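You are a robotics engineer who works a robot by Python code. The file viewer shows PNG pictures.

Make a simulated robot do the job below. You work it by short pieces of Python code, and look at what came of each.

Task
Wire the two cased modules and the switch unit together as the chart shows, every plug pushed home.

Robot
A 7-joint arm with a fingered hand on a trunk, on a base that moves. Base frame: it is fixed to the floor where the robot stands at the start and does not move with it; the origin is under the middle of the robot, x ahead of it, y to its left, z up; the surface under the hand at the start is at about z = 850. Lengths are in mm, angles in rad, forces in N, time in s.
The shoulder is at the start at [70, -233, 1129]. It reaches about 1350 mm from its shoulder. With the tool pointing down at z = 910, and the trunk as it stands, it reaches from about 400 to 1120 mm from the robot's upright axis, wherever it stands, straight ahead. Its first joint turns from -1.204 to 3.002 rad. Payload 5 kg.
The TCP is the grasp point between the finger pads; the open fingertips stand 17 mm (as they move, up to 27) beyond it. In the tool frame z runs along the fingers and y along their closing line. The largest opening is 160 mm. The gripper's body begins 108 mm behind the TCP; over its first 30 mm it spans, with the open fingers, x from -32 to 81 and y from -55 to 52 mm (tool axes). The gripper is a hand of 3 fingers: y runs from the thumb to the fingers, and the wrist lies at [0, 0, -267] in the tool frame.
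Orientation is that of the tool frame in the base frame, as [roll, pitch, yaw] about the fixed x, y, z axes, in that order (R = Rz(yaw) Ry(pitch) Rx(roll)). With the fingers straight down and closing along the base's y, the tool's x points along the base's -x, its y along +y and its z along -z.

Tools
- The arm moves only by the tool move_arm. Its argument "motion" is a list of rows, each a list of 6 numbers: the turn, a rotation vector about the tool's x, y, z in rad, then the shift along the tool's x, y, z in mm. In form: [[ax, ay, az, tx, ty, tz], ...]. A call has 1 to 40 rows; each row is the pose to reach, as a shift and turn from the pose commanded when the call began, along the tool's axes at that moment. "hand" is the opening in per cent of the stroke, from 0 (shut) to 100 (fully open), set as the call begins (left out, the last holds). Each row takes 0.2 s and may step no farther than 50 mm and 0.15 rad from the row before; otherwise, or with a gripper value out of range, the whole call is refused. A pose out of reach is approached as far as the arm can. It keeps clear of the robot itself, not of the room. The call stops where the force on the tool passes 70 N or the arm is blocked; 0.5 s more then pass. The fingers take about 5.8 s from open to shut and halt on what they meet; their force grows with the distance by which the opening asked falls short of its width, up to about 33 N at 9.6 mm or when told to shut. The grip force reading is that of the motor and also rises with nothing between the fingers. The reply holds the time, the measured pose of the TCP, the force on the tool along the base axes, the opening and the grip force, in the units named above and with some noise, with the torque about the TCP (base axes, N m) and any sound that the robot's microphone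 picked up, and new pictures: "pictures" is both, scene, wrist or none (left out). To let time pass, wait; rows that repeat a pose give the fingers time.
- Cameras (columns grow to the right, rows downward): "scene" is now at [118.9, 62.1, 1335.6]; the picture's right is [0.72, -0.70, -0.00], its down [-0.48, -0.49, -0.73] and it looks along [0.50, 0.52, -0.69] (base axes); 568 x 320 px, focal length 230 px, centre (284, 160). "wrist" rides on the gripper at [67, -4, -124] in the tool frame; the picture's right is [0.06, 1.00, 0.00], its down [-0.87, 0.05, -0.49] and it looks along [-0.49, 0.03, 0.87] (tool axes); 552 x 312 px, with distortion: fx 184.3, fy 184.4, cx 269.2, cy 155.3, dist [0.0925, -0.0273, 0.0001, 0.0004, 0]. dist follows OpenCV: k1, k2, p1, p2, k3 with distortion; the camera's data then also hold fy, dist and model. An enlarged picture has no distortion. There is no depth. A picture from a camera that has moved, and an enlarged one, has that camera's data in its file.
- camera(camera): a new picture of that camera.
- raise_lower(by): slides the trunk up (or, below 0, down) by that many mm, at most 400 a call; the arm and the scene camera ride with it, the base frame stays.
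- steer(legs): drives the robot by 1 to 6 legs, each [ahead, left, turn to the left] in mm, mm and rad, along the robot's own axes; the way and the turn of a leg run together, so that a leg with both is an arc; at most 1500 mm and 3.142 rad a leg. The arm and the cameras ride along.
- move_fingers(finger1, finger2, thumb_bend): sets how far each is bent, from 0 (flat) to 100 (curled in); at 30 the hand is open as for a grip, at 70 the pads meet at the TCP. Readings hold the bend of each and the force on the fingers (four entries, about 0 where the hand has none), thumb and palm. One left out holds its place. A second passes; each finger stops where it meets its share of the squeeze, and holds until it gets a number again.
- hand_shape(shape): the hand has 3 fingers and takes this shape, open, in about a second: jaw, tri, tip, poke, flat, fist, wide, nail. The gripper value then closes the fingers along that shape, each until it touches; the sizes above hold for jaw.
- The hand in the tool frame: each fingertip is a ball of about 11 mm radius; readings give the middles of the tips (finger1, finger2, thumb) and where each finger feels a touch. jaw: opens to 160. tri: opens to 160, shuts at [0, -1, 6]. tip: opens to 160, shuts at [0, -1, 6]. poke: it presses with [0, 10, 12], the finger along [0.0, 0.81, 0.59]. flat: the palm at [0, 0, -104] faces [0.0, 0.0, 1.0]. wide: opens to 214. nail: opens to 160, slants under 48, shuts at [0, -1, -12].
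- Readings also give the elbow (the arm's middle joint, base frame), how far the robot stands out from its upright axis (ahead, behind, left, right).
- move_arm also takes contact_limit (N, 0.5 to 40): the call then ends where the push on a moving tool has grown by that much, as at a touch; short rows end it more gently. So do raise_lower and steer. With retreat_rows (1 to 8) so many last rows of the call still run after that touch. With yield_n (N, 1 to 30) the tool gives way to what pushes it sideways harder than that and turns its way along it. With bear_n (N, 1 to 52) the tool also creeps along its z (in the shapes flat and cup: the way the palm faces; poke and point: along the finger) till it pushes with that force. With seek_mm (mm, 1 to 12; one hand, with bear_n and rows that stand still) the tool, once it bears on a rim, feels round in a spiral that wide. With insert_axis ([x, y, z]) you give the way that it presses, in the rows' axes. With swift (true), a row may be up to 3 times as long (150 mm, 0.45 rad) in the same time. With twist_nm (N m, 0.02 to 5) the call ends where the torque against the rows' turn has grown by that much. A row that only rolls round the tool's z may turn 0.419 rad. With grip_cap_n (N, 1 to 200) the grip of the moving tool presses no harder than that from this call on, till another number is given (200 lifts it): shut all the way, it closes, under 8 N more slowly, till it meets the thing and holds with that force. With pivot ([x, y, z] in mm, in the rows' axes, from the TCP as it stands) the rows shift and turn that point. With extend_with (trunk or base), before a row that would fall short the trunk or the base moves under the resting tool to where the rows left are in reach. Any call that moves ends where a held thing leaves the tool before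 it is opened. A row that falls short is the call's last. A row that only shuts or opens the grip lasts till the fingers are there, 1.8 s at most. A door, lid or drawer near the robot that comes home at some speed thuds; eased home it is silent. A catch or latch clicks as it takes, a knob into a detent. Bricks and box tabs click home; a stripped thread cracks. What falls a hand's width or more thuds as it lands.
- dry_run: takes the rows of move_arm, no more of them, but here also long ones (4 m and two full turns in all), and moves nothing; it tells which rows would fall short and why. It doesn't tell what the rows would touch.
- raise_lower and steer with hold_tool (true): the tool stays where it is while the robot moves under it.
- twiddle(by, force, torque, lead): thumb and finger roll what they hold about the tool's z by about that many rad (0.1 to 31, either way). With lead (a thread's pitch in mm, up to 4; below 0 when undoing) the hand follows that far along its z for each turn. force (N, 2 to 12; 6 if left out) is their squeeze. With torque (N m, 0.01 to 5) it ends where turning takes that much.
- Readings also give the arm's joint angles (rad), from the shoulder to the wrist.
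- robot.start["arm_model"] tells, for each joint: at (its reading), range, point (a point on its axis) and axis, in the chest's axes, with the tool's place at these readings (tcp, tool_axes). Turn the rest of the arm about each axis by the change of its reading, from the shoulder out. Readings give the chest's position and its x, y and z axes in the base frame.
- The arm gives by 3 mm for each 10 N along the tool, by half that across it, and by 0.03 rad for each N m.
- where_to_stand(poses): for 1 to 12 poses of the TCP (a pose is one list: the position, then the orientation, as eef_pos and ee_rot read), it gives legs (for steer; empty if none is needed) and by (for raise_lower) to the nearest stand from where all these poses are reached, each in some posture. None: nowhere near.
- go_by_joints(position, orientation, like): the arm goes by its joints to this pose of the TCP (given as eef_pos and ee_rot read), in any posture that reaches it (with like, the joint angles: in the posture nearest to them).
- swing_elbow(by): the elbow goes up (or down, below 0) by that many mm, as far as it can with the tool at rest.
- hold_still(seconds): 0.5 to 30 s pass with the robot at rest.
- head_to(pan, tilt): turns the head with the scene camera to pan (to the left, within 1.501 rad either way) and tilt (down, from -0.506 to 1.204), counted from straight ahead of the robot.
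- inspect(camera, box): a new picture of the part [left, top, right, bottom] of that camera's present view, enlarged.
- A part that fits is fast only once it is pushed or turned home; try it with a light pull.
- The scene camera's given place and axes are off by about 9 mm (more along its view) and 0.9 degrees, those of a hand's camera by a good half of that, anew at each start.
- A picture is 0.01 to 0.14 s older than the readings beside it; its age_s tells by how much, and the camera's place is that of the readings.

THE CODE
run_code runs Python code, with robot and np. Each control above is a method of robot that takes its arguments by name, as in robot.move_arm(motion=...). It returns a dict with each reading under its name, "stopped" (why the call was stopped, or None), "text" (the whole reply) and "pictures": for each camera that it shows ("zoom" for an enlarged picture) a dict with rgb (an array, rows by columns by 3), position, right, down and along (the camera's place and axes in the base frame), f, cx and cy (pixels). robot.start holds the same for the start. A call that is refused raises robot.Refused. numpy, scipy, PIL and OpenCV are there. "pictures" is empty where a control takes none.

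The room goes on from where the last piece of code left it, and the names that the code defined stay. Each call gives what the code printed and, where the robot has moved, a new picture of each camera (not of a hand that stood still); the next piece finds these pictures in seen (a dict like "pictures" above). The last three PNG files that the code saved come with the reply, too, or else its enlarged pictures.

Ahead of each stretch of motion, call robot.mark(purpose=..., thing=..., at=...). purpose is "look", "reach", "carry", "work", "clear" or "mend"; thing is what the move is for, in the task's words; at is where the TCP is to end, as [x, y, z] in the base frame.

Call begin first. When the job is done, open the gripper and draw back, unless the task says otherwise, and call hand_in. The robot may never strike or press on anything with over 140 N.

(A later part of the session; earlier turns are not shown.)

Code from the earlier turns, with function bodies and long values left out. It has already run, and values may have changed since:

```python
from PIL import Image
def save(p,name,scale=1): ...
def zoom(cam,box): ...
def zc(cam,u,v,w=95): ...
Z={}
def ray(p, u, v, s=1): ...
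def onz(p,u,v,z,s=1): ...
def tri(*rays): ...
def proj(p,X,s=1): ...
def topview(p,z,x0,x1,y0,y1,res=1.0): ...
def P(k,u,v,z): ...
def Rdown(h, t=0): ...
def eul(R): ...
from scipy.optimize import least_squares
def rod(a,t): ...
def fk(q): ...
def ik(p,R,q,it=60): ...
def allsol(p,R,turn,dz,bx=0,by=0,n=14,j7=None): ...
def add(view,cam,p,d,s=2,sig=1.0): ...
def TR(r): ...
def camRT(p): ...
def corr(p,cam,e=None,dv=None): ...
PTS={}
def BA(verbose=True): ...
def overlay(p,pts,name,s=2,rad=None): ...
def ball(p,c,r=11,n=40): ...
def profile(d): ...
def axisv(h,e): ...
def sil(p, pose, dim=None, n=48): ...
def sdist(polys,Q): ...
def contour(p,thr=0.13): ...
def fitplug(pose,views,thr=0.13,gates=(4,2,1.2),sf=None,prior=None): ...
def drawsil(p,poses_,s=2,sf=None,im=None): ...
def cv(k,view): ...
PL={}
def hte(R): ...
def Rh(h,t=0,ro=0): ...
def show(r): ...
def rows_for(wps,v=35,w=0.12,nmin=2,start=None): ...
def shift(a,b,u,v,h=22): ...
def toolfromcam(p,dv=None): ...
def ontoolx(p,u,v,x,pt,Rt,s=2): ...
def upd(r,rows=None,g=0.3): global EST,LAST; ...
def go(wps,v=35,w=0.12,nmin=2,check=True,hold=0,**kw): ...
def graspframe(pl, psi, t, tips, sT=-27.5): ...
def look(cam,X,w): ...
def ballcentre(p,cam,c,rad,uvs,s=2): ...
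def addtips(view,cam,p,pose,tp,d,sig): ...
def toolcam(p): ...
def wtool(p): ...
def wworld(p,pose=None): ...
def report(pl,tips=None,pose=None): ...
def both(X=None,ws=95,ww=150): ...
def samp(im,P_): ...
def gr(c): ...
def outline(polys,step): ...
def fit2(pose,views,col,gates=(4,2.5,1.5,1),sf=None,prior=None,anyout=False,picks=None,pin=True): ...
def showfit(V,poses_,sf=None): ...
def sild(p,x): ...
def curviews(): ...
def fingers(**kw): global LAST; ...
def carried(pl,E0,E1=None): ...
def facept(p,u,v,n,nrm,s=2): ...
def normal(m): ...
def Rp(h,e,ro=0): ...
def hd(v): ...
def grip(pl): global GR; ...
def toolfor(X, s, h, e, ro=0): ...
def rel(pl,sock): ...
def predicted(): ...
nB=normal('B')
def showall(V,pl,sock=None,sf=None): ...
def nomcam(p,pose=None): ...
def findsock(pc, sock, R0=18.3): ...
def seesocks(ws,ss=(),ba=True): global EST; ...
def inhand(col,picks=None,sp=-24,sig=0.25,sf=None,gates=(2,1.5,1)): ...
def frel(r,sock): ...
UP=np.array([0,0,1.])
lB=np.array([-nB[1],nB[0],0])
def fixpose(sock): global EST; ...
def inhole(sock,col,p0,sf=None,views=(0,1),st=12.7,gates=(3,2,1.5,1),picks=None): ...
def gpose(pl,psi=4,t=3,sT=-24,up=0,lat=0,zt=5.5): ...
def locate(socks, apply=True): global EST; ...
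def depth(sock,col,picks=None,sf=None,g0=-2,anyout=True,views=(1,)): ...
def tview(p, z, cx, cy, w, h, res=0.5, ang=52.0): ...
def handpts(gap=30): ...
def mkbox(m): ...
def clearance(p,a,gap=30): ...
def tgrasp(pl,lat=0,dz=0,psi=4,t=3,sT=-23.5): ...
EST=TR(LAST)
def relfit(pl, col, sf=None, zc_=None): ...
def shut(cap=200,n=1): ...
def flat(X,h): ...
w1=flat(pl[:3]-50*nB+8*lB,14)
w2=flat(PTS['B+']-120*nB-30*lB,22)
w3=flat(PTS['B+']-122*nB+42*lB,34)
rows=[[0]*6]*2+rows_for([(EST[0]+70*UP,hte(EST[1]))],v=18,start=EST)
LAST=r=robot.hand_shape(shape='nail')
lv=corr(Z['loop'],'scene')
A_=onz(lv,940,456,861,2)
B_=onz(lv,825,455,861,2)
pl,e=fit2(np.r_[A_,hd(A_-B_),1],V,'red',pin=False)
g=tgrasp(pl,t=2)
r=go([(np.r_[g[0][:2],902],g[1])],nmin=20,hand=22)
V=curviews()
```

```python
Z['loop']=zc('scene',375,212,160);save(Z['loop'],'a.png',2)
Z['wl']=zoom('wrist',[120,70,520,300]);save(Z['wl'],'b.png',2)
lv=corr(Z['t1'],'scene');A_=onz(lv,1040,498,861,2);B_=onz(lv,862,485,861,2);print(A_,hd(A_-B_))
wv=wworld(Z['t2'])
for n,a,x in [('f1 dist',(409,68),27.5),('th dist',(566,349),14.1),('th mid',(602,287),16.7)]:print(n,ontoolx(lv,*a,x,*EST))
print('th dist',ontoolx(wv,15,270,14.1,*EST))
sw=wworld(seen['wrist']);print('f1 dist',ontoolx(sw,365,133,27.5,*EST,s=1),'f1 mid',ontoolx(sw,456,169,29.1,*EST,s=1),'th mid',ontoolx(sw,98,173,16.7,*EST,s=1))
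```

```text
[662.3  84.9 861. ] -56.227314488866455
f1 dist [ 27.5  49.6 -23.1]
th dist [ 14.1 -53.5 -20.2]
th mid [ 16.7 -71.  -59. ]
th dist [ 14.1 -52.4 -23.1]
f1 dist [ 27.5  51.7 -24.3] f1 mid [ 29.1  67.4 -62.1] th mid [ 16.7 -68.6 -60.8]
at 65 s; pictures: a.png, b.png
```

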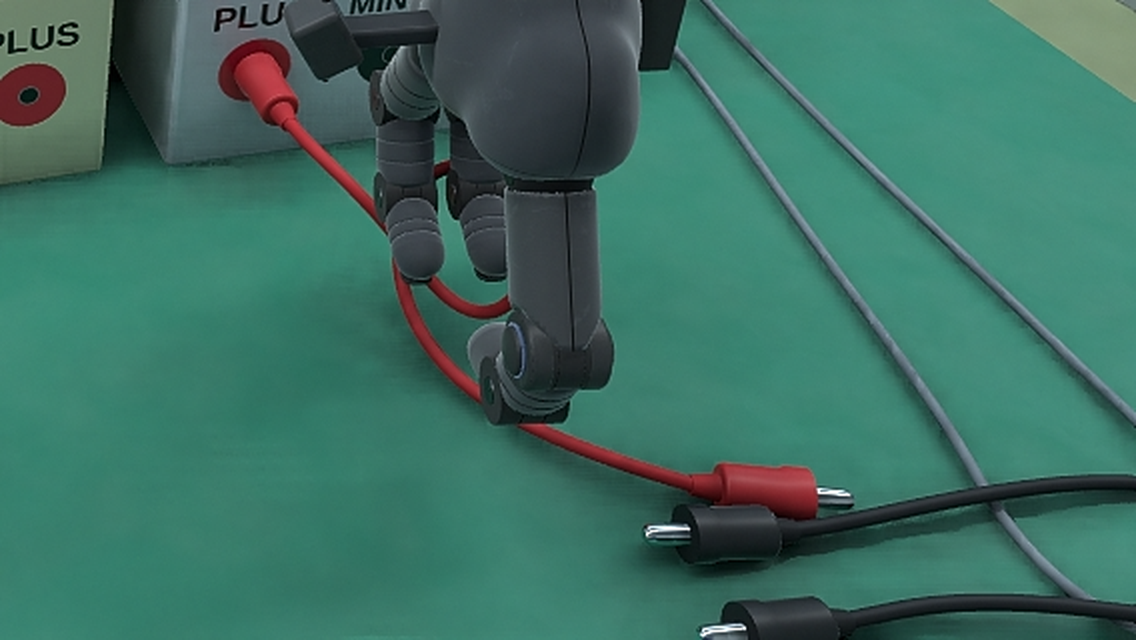

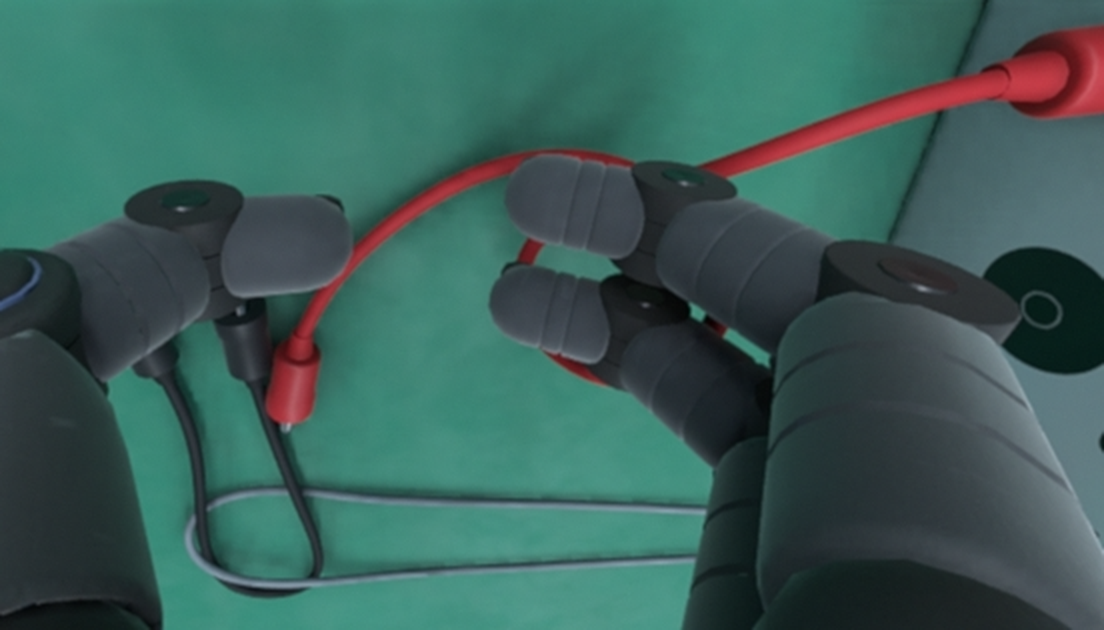

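```python
both(np.array([620,85,861.]),95,130);V=curviews()
for n in ['k1','k2']:
    PL[n],e=fit2(np.r_[PTS[n+'t']-16.3*axisv(PL[n][3],0),PL[n][3],0],V,'black',pin=False);print(n,PL[n],e)
PL['r1'],e=fit2(np.r_[A_,-56,0],V,'red',pin=False);print(PL['r1'],e)
showfit(V,[PL['k1'],PL['k2'],PL['r1']])
print(fit2(PL['k2'],[V[0],cv('w7','w2'),cv('w4','w1')],'black',pin=False))
```

```text
k1 [611.6 116.2 861.3 134.   -0.2] 0.13
k2 [580.7  88.2 861.8 137.5   2.2] 0.12
[658.9  86.1 861.7 -60.1   2.4] 0.14
(array([580.7,  88.5, 861.7, 137.9,   3. ]), 0.26)
at 65 s; pictures: a.png, b.png
```

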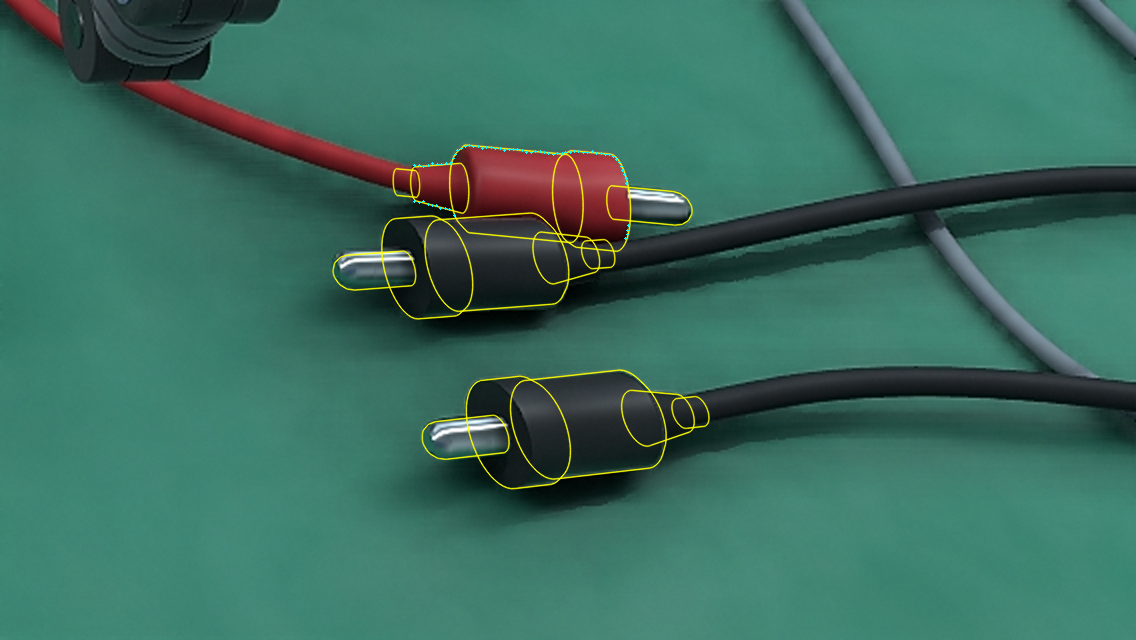

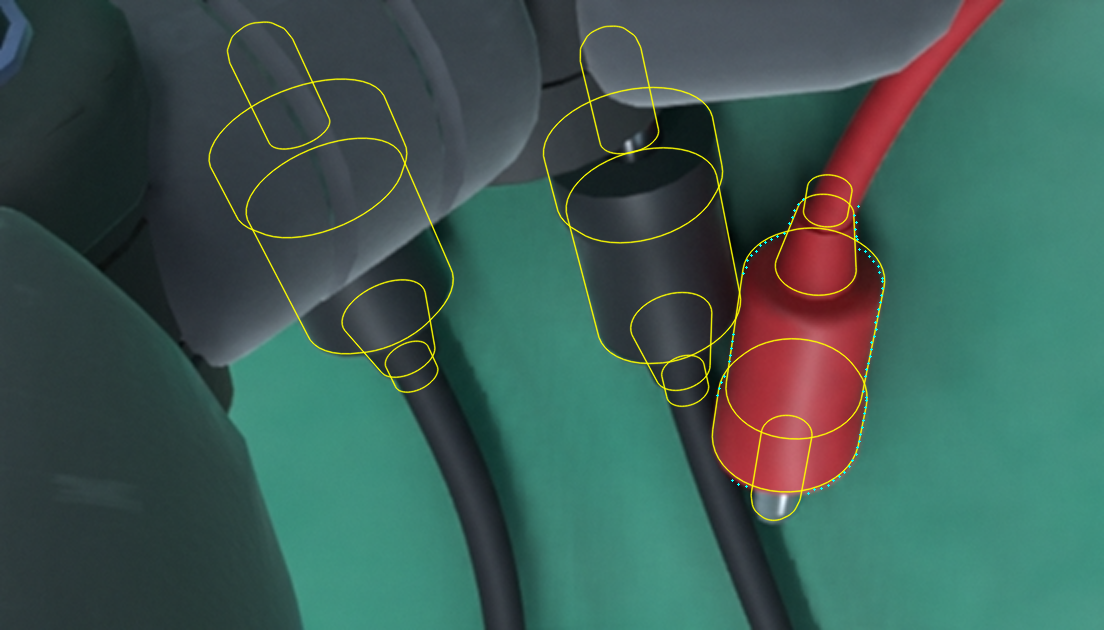

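```python
k2=PL['k2'].copy();dk=axisv(k2[3],0);lk=np.array([-dk[1],dk[0],0])
def thumbat(pl,lat,z,tip,psi=4,t=1,sT=-21):
    d=axisv(pl[3],0);l=np.array([-d[1],d[0],0]);R=Rp(pl[3],t)@Rh(psi);X=pl[:3]+sT*d+lat*l;X[2]=z
    return X-R@np.array(tip),hte(R)
w=thumbat(k2,-20,897,[0,-48,5]);print(w)
robot.mark(purpose='reach',thing='black lead, first plug',at=(k2[:3]-24*dk+35*lk+[0,0,-10]).tolist())
r=go([(EST[0]+[-12,-25,32],[-25,1,0]),((EST[0]+w[0])/2+[-8,-8,45],[50,1,0]),(w[0]+[3,5,28],w[1]-[15,0,0]),w],v=25,w=0.135,hand=45)
both(k2[:3]-20*dk,95,170);V=curviews()
pl=relfit(k2,'black',zc_=861)
```

```text
(array([579.9,  51.2, 901.9]), array([141.5,   1. ,  -0.1]))
Traceback (most recent call last):
  File "code49", line 8, in <module>
    r=go([(EST[0]+[-12,-25,32],[-25,1,0]),((EST[0]+w[0])/2+[-8,-8,45],[50,1,0]),(w[0]+[3,5,28],w[1]-[15,0,0]),w],v=25,w=0.135,hand=45)
  File "code21", line 17, in go
    if 'every row is in reach' not in d['text']: raise Exception(d['text'])
                                                 ^^^^^^^^^^^^^^^^^^^^^^^^^^
Exception: would fall short: row 31, 32, 33, 34 (row 31: joint 5, 7 at its end (1 is at the shoulder); short by 3.0 mm and 2.967 rad; another posture of the arm reaches the last pose; with extend_with the robot looks for a place from which the rows are in reach)
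fingertips at the last pose, as now bent (base frame): [[574.0, 20.0, 914.0], [551.0, 38.0, 914.0], [599.0, 74.0, 915.0]]
at 65 s; pictures: scene, wrist
```

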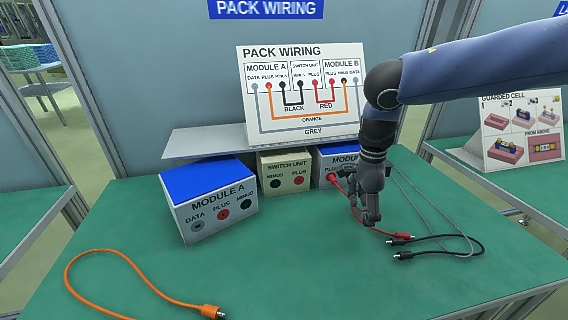

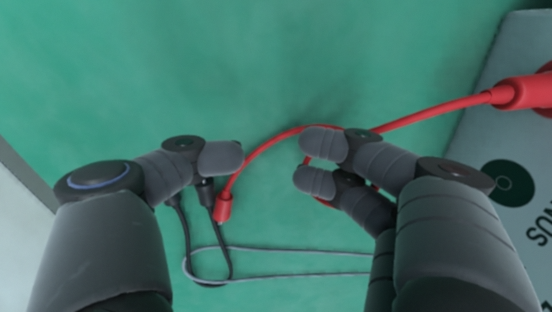

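```python
_rows_for=rows_for
def rows_for(*a,**k):
    rows=np.array(_rows_for(*a,**k));prev=np.zeros(3)
    for x in rows:
        th=np.linalg.norm(x[:3])
        if th>1:
            alt=x[:3]*(th-2*np.pi)/th
            if np.linalg.norm(alt-prev)<np.linalg.norm(x[:3]-prev):x[:3]=alt
        prev=x[:3].copy()
    return rows.tolist()
r=go([(EST[0]+[-12,-25,32],[-25,1,0]),((EST[0]+w[0])/2+[-8,-8,45],[50,1,0]),(w[0]+[3,5,28],w[1]-[15,0,0]),w],v=25,w=0.135,hand=45)
both(k2[:3]-20*dk,95,170);V=curviews()
pl=relfit(k2,'black',zc_=861)
```

```text
time_s: 72.4 | eef_pos: [580.2, 51.1, 901.7] | force: [-0.2, -0.1, 0.4] | ft_torque: [-0.01, -0.02, 0.0] | finger_gap: 71.8 | grasp_force: 0.1 | bend: [52.0, 52.0, 52.0] | finger forces: [0.0, 0.0, 0.0, 0.1, 0.1, 0.0] | fingertips: [[15.0, 47.3, 6.1], [-15.3, 46.0, 5.9], [0.2, -48.5, 5.6]] | joint angles: [2.356, 0.775, -2.206, 2.381, -1.141, 0.346, -0.48] | joints allow a turn about the tool's z of: [3.491, -2.443] | hte [141.7   1.2   0.1] | stopped None
plug [582.3  85.6 861.6 139.4   2.3] psi 2.1 tips (s,lat,up) [[-35.8, 74.4, 35.3], [-5.5, 74.2, 34.9], [-17.5, -20.8, 35.4]]
at 72 s; pictures: scene, wrist, a.png, b.png
```

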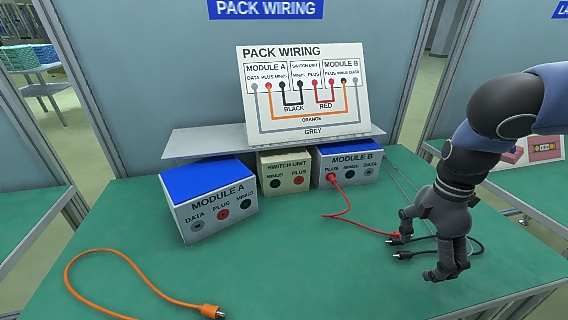

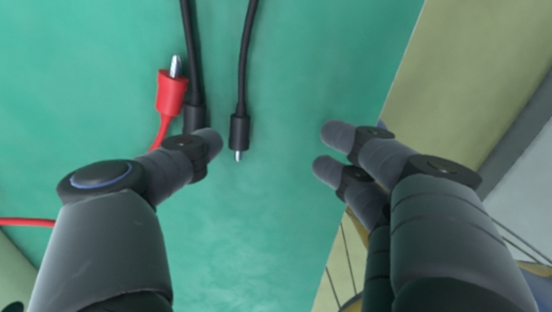

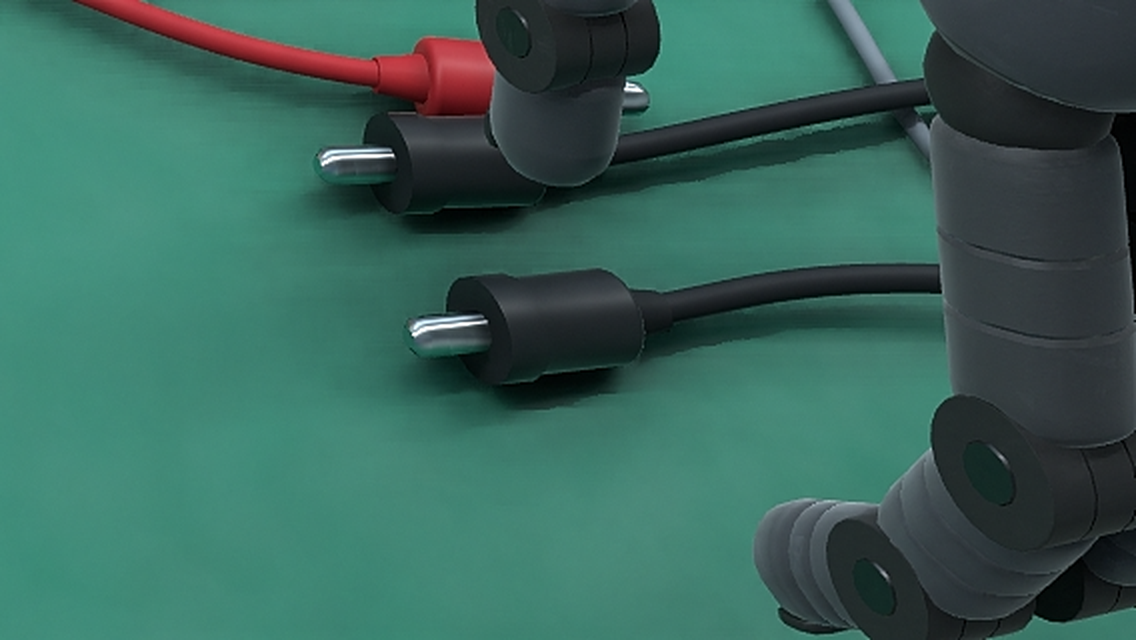

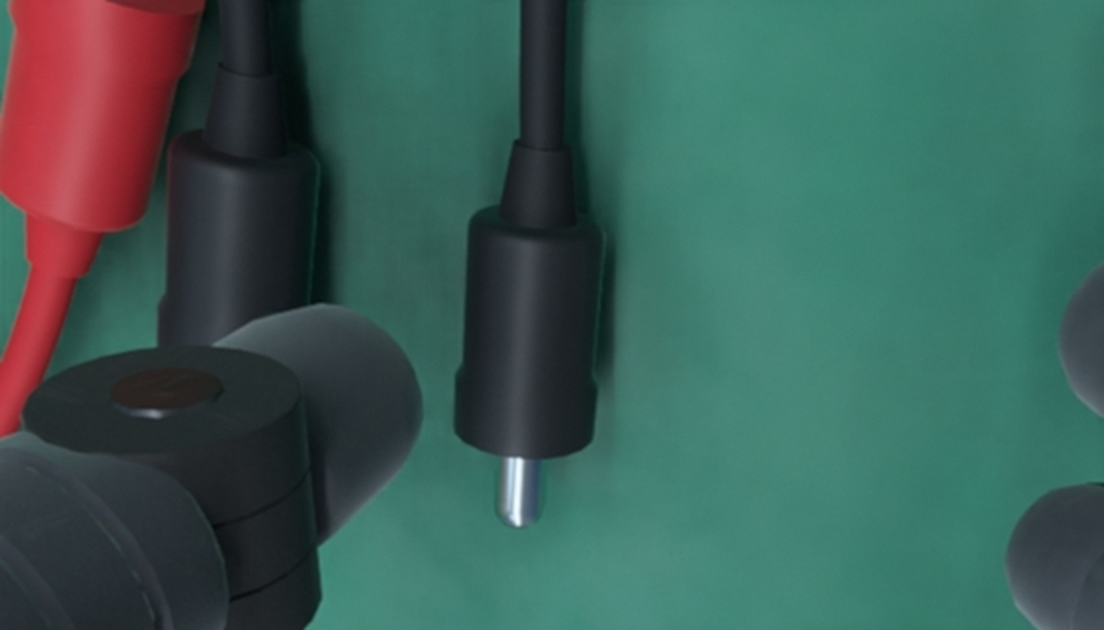

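```python
k2=pl.copy();k2[3]=138.5;T72=[0,-48.3,5.3]
r=go([thumbat(k2,-19.5,876,T72,psi=3),thumbat(k2,-16,867,T72,psi=3),thumbat(k2,10,866.5,T72,psi=10)],v=6,contact_limit=5)
dk=axisv(k2[3],0);lk=np.array([-dk[1],dk[0],0])
both(k2[:3]-20*dk+25*lk,110,170);V=curviews()
pl,e=fit2(np.r_[k2[:3]+28*lk,k2[3]+8,2],V,'black',pin=False,gates=(7,5,3,1.5,1));report(pl);pl=relfit(pl,'black',zc_=861)
```

```text
time_s: 75.6 | eef_pos: [566.1, 22.7, 871.0] | force: [0.3, 0.1, 0.9] | ft_torque: [-0.02, -0.03, 0.01] | finger_gap: 71.9 | grasp_force: 0.1 | bend: [52.0, 52.0, 52.0] | finger forces: [0.0, 0.1, 0.0, 0.0, 0.1, 0.0] | fingertips: [[15.0, 47.3, 6.1], [-15.3, 46.0, 5.9], [0.2, -48.5, 5.6]] | joint angles: [2.283, 0.846, -2.171, 2.442, -1.19, 0.271, -0.592] | joints allow a turn about the tool's z of: [3.491, -2.269] | hte [148.1   1.2   0. ] | stopped None
plug [559.9  57.3 858.8 154.1  -0.4] psi -5.7 tips (s,lat,up) [[-30.9, 76.8, 6.0], [-0.8, 72.4, 6.9], [-25.7, -20.0, 7.0]]
plug [560.8  55.9 860.9 154.1  -0.3] psi -5.7 tips (s,lat,up) [[-29.4, 76.0, 3.9], [0.6, 71.7, 4.9], [-24.3, -20.8, 4.9]]
at 76 s; pictures: scene, wrist, a.png, b.png
```

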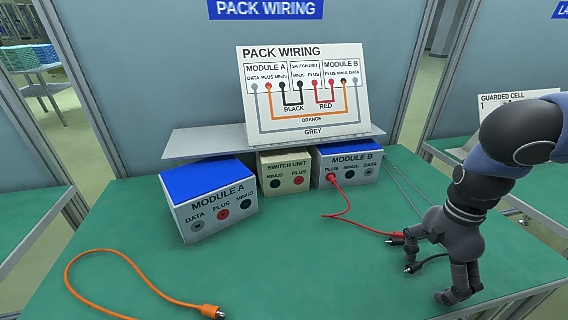

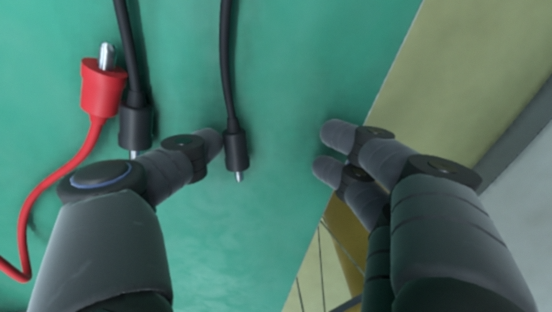

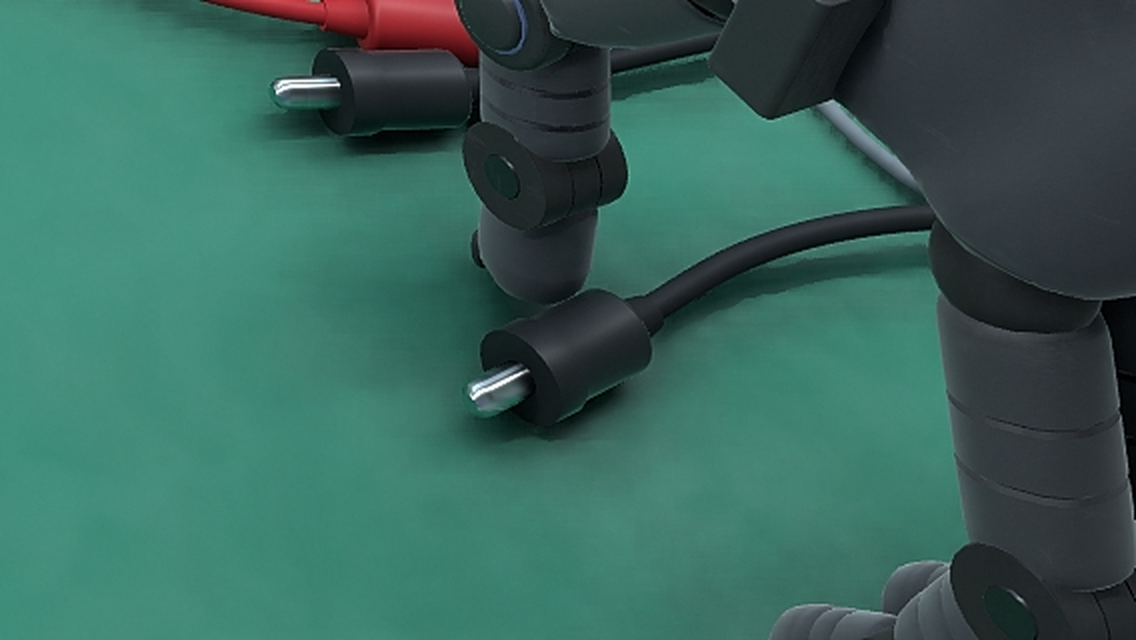

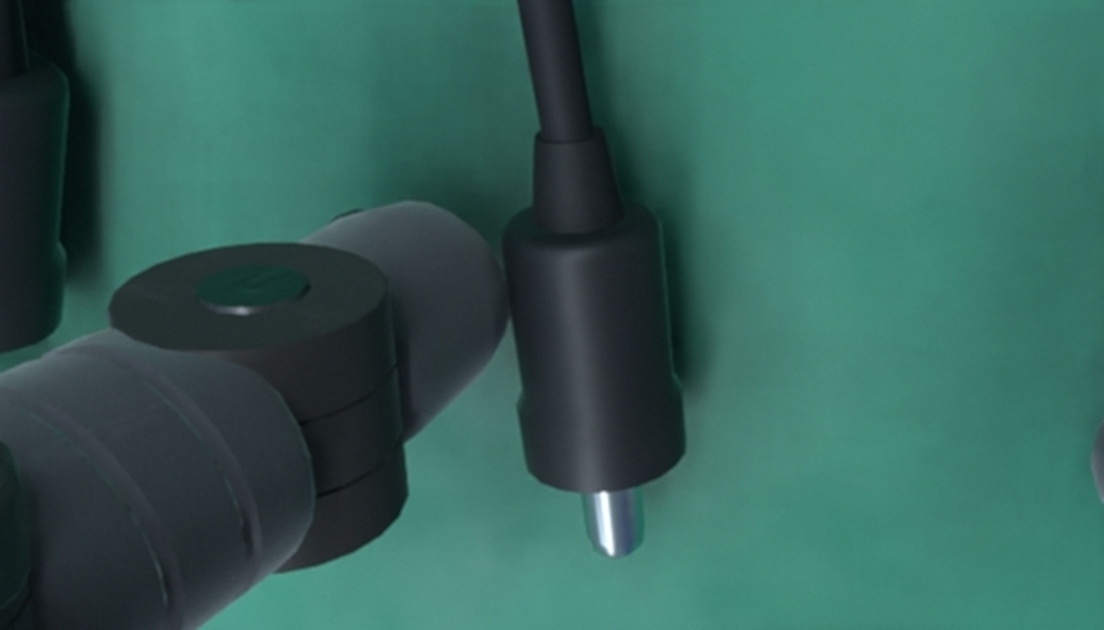

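```python
def ngrasp(pl,z,lat=0,psi=4,t=1,sT=-23):
    p,a=gpose(np.r_[pl[:4],0],psi,t,sT*np.cos(np.radians(pl[4])),0,lat,zt=-12);p[2]=z;return p,a
k2=pl.copy()
r=go([ngrasp(k2,866,lat=2)],nmin=7,hand=19)
both(k2[:3]-20*axisv(k2[3],0),110,170);V=curviews()
pl=relfit(k2,'black',zc_=861)
```

```text
time_s: 77.4 | eef_pos: [580.8, 42.9, 866.6] | force: [0.1, 0.1, -0.4] | ft_torque: [-0.01, -0.02, -0.01] | finger_gap: 29.7 | grasp_force: 0.0 | bend: [67.0, 68.0, 53.0] | finger forces: [0.1, 0.0, 0.0, 0.1, 0.0, 0.0] | fingertips: [[14.8, 26.1, -12.0], [-14.2, 26.6, -11.5], [1.3, -26.5, -12.8]] | joint angles: [2.258, 0.806, -2.175, 2.391, -1.173, 0.262, -0.777] | joints allow a turn about the tool's z of: [3.665, -2.094] | hte [157.9   1.   -0.3] | stopped None
plug [561.1  56.8 861.  152.7  -0.1] psi 5.4 tips (s,lat,up) [[-41.6, 27.5, 16.8], [-12.8, 30.7, 16.8], [-23.2, -23.6, 18.0]]
at 77 s; pictures: scene, wrist, a.png, b.png
```

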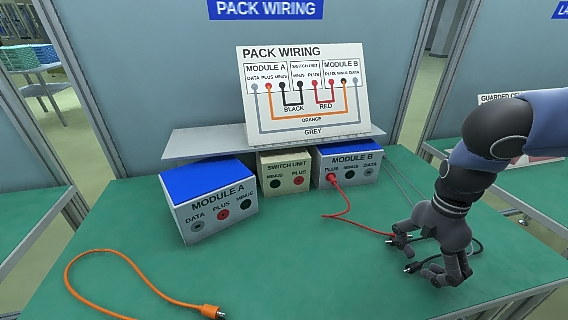

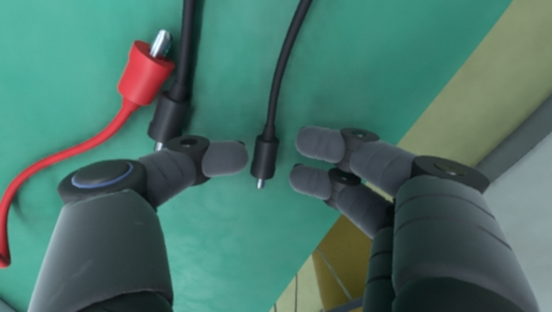

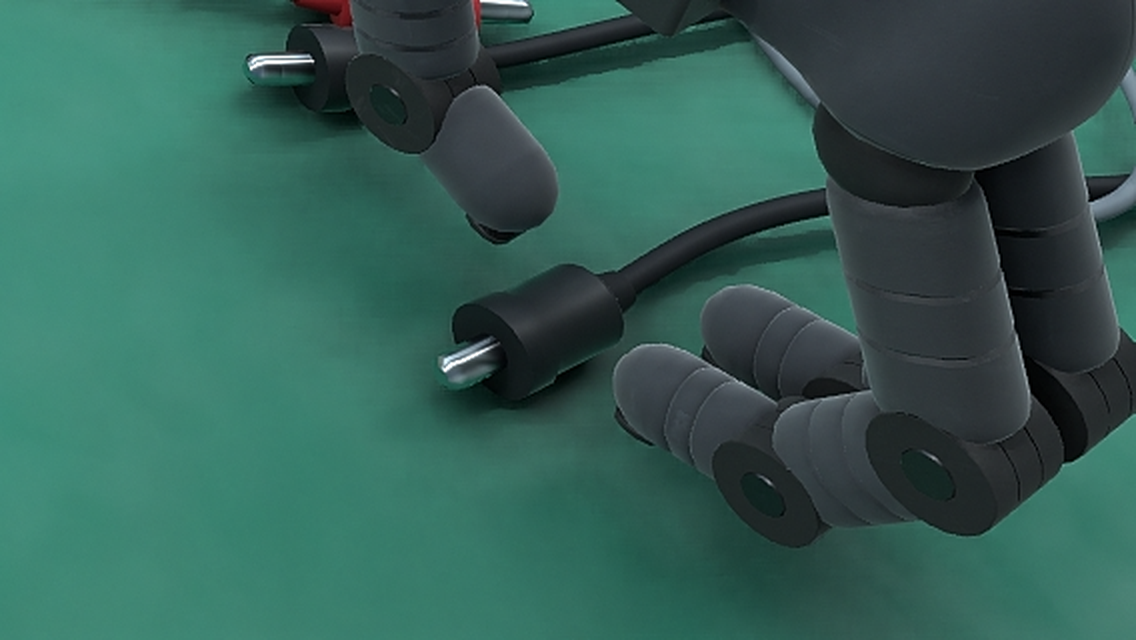

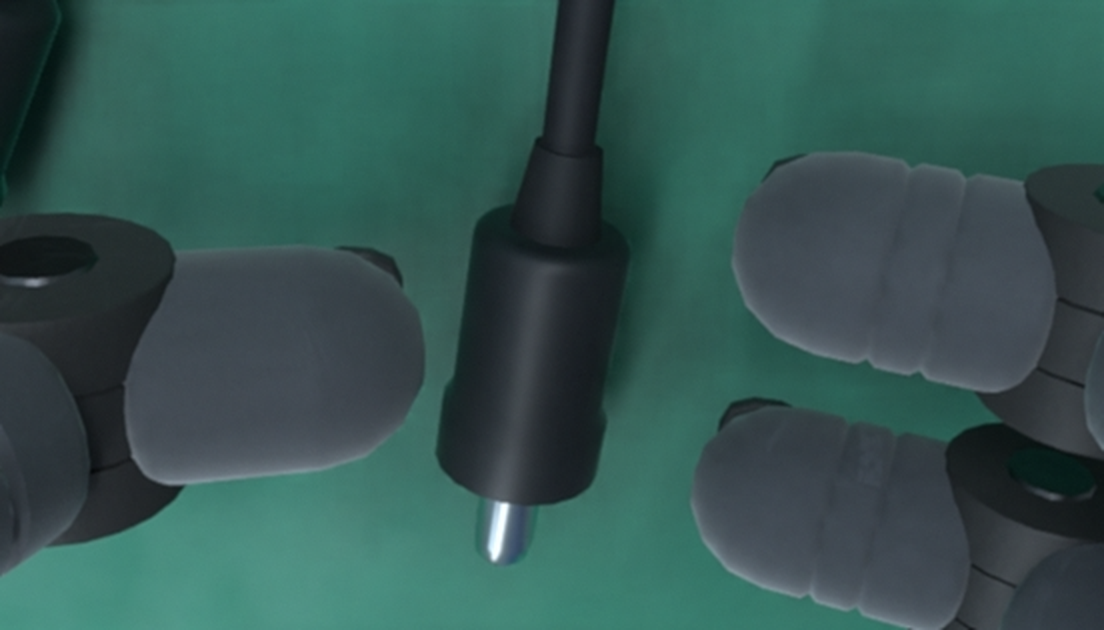

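```python
k2=pl.copy()
r=go([ngrasp(k2,851.5,lat=3,t=0.5)],v=5,contact_limit=5)
def nshut(n=3,cap=200,bear=3):
    return upd(robot.move_arm(motion=[[0]*6]*n,hand=0,grip_cap_n=cap,bear_n=bear))
if r['force'][2]<2: r=upd(robot.move_arm(motion=[[0]*6],bear_n=3))
r=nshut()
both(EST[0]+EST[1]@[-8,0,-10]);V=curviews()
```

```text
time_s: 78.9 | eef_pos: [580.5, 41.3, 852.3] | force: [-0.1, 0.4, 0.2] | ft_torque: [0.0, 0.01, -0.04] | finger_gap: 29.8 | grasp_force: 0.0 | bend: [67.0, 68.0, 53.0] | finger forces: [0.0, 0.0, 0.0, 0.0, 0.0, 0.1] | fingertips: [[14.8, 26.1, -12.0], [-14.2, 26.6, -11.5], [1.3, -26.5, -12.8]] | joint angles: [2.241, 0.792, -2.194, 2.395, -1.164, 0.23, -0.742] | joints allow a turn about the tool's z of: [3.665, -2.269] | hte [156.5   0.4   0.3] | stopped None
time_s: 79.4 | eef_pos: [579.4, 41.7, 850.8] | force: [-0.5, -0.3, -0.1] | ft_torque: [-0.02, -0.02, 0.01] | finger_gap: 29.8 | grasp_force: 0.1 | bend: [67.0, 68.0, 53.0] | finger forces: [0.1, 0.0, 0.1, 0.0, 0.0, 0.0] | fingertips: [[14.8, 26.1, -12.0], [-14.2, 26.6, -11.5], [1.3, -26.5, -12.8]] | joint angles: [2.239, 0.792, -2.194, 2.395, -1.164, 0.227, -0.744] | joints allow a turn about the tool's z of: [3.665, -2.269] | hte [156.5   0.4   0.1] | stopped None
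time_s: 82.0 | eef_pos: [581.0, 42.5, 848.8] | force: [0.3, 0.7, 2.3] | mean force: [-0.08, 0.77, 3.33] | ft_torque: [0.02, -0.03, -0.03] | finger_gap: 10.8 | grasp_force: 33.4 | bend: [74.0, 72.0, 57.0] | finger forces: [13.0, 15.0, 0.0, 0.0, 29.7, 0.1] | fingertips: [[14.5, 11.2, -13.6], [-14.9, 15.9, -11.7], [-0.2, -17.8, -13.2]] | touch: [[13.9, 4.2, -11.1], [-14.7, 8.9, -13.1], [-1.2, -9.9, -12.9]] | joint angles: [2.234, 0.791, -2.194, 2.395, -1.164, 0.223, -0.742] | joints allow a turn about the tool's z of: [3.665, -2.269] | hte [156.5   0.2   0.2] | stopped None
at 82 s; pictures: scene, wrist, a.png, b.png
```

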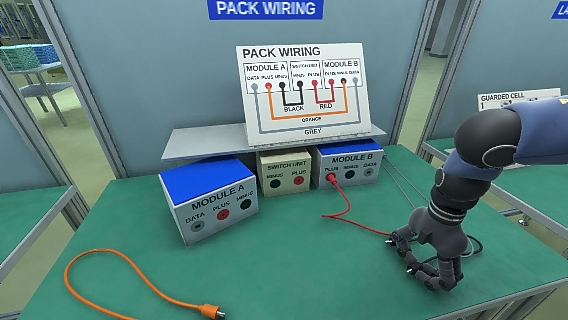

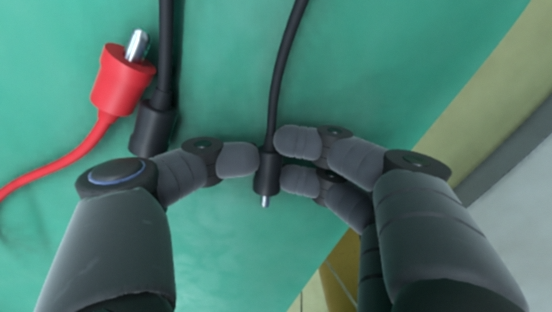

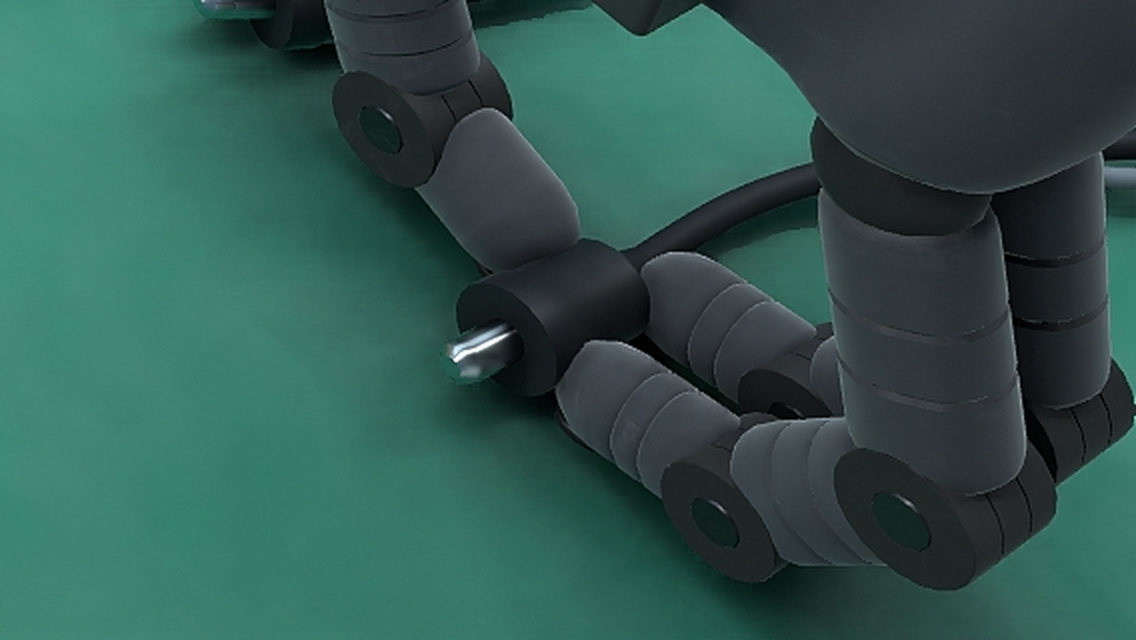

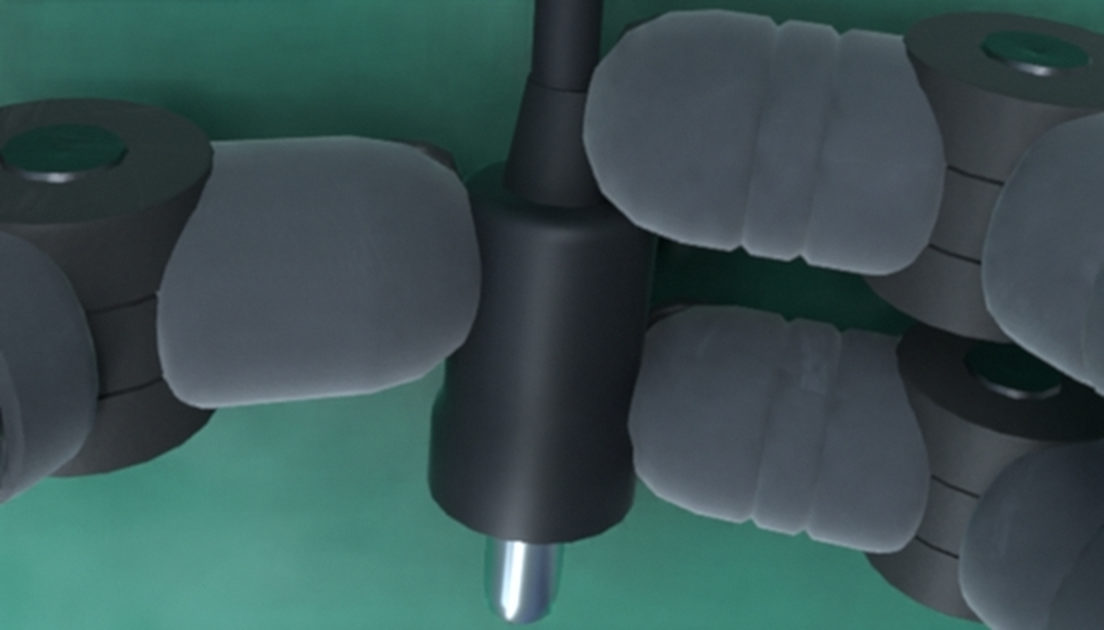

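```python
nA=normal('A');lA=np.array([-nA[1],nA[0],0]);nS=normal('S');lS=np.array([-nS[1],nS[0],0])
robot.mark(purpose='carry',thing='black lead, first plug to module A MINUS',at=(PTS['A-']-50*nA-12*UP).tolist())
a0=hte(EST[1]);d=axisv(152,0)
r=go([(EST[0]+14*UP,a0),(EST[0]+45*UP+45*axisv(135,0),a0-[12,0,0])],v=9)
both(EST[0]+EST[1]@[-12,0,-12],95,170);V=curviews()
p0=np.r_[EST[0]+EST[1]@[-24,-2,-13],hte(EST[1])[0]-3,3]
pl,e=fit2(p0,V,'black',pin=False);report(pl);print(e);showfit(V,[pl])
```

```text
time_s: 84.7 | eef_pos: [548.1, 74.0, 891.7] | force: [1.0, -0.2, 0.3] | ft_torque: [-0.02, 0.06, -0.01] | finger_gap: 10.3 | grasp_force: 33.5 | bend: [74.0, 72.0, 57.0] | finger forces: [12.1, 14.9, 0.0, 0.0, 28.4, 0.0] | fingertips: [[15.6, 10.8, -12.3], [-14.9, 15.9, -11.7], [-0.2, -17.8, -13.2]] | touch: [[14.0, 3.5, -10.6], [-15.2, 9.2, -12.3], [-1.3, -10.1, -11.8]] | joint angles: [2.278, 0.724, -2.108, 2.417, -1.162, 0.316, -0.424] | joints allow a turn about the tool's z of: [3.316, -2.443] | hte [144.6   0.5   0.1] | stopped None
plug [528.   89.9 905.1 144.7   2.3] psi -0.2 tips (s,lat,up) [[-41.7, 11.6, 2.0], [-11.2, 16.6, 0.4], [-26.0, -17.1, 2.3]]
0.07
at 85 s; pictures: scene, wrist, a.png, b.png
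```

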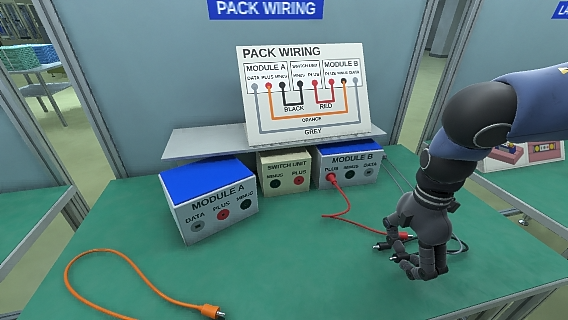

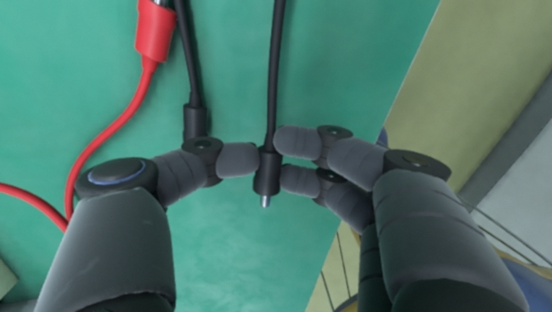

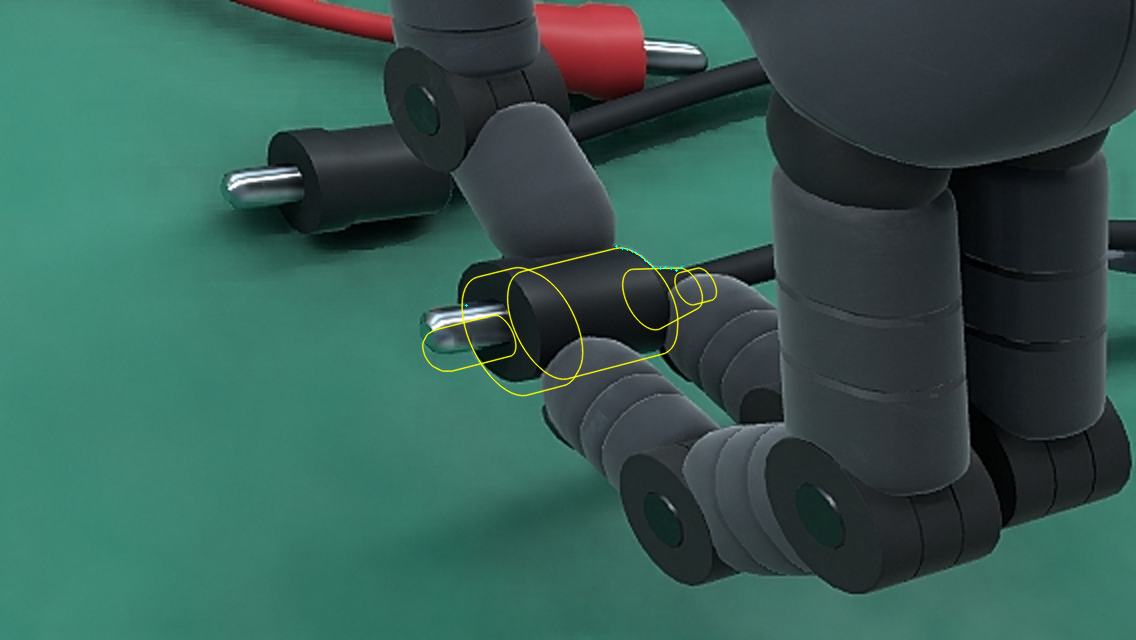

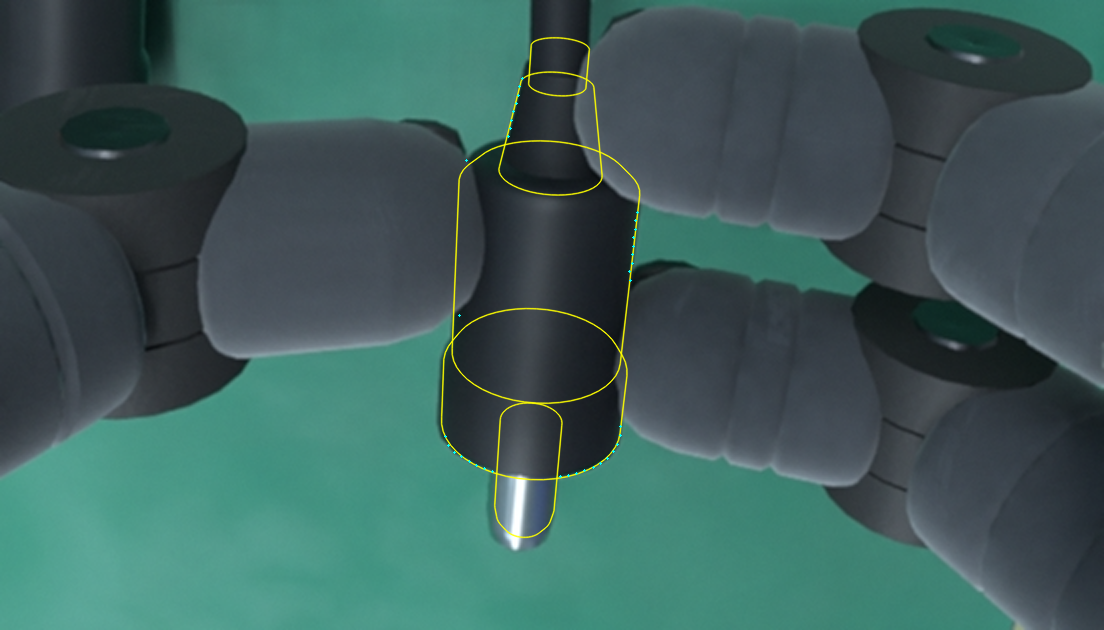

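```python
def fit3(p0,V,col,tipuv,sf=None,st=12.7,w=6,extra=None,gates=(2.5,1.5,1,1)):
    # as fit2, with the middle of the pin's end marked in each view
    def pr(x):
        X=x[:3]+st*axisv(*x[3:5]);r_=[np.repeat((proj(p,X,2)[0]-uv)/2/(p['f']/((X-p['position'])@p['along']))/0.6,w*6) for p,uv in zip(V,tipuv) if uv is not None]
        if extra:r_.append(extra(x))
        return np.concatenate(r_)
    c0=p0[:3]-30*axisv(*p0[3:5])
    p1=least_squares(lambda x:np.r_[pr(x),3*(x[:3]-30*axisv(*x[3:5])-c0),(x[3:]-p0[3:])/5],p0).x
    return fit2(p1,V,col,pin=False,prior=pr,sf=sf,gates=gates)
pl,e=fit3(pl,V,'black',[(441,329),(518,521)]);report(pl);print(e);showfit(V,[pl])
tw=np.array(LAST['fingertips'])@EST[1].T+EST[0]
for p,n in zip(V,'ab'):
    im=overlay(p,np.vstack([ball(p,t,rr) for t,rr in zip(tw,[10.2,10.2,12])]),None);Image.fromarray(drawsil(p,[pl],im=im)).save(n+'.png')
```

```text
plug [529.1  91.  907.  142.    7.1] psi 2.5 tips (s,lat,up) [[-41.9, 11.2, 3.6], [-12.0, 17.6, -0.6], [-24.9, -16.7, 2.4]]
0.09
at 85 s; pictures: a.png, b.png
```

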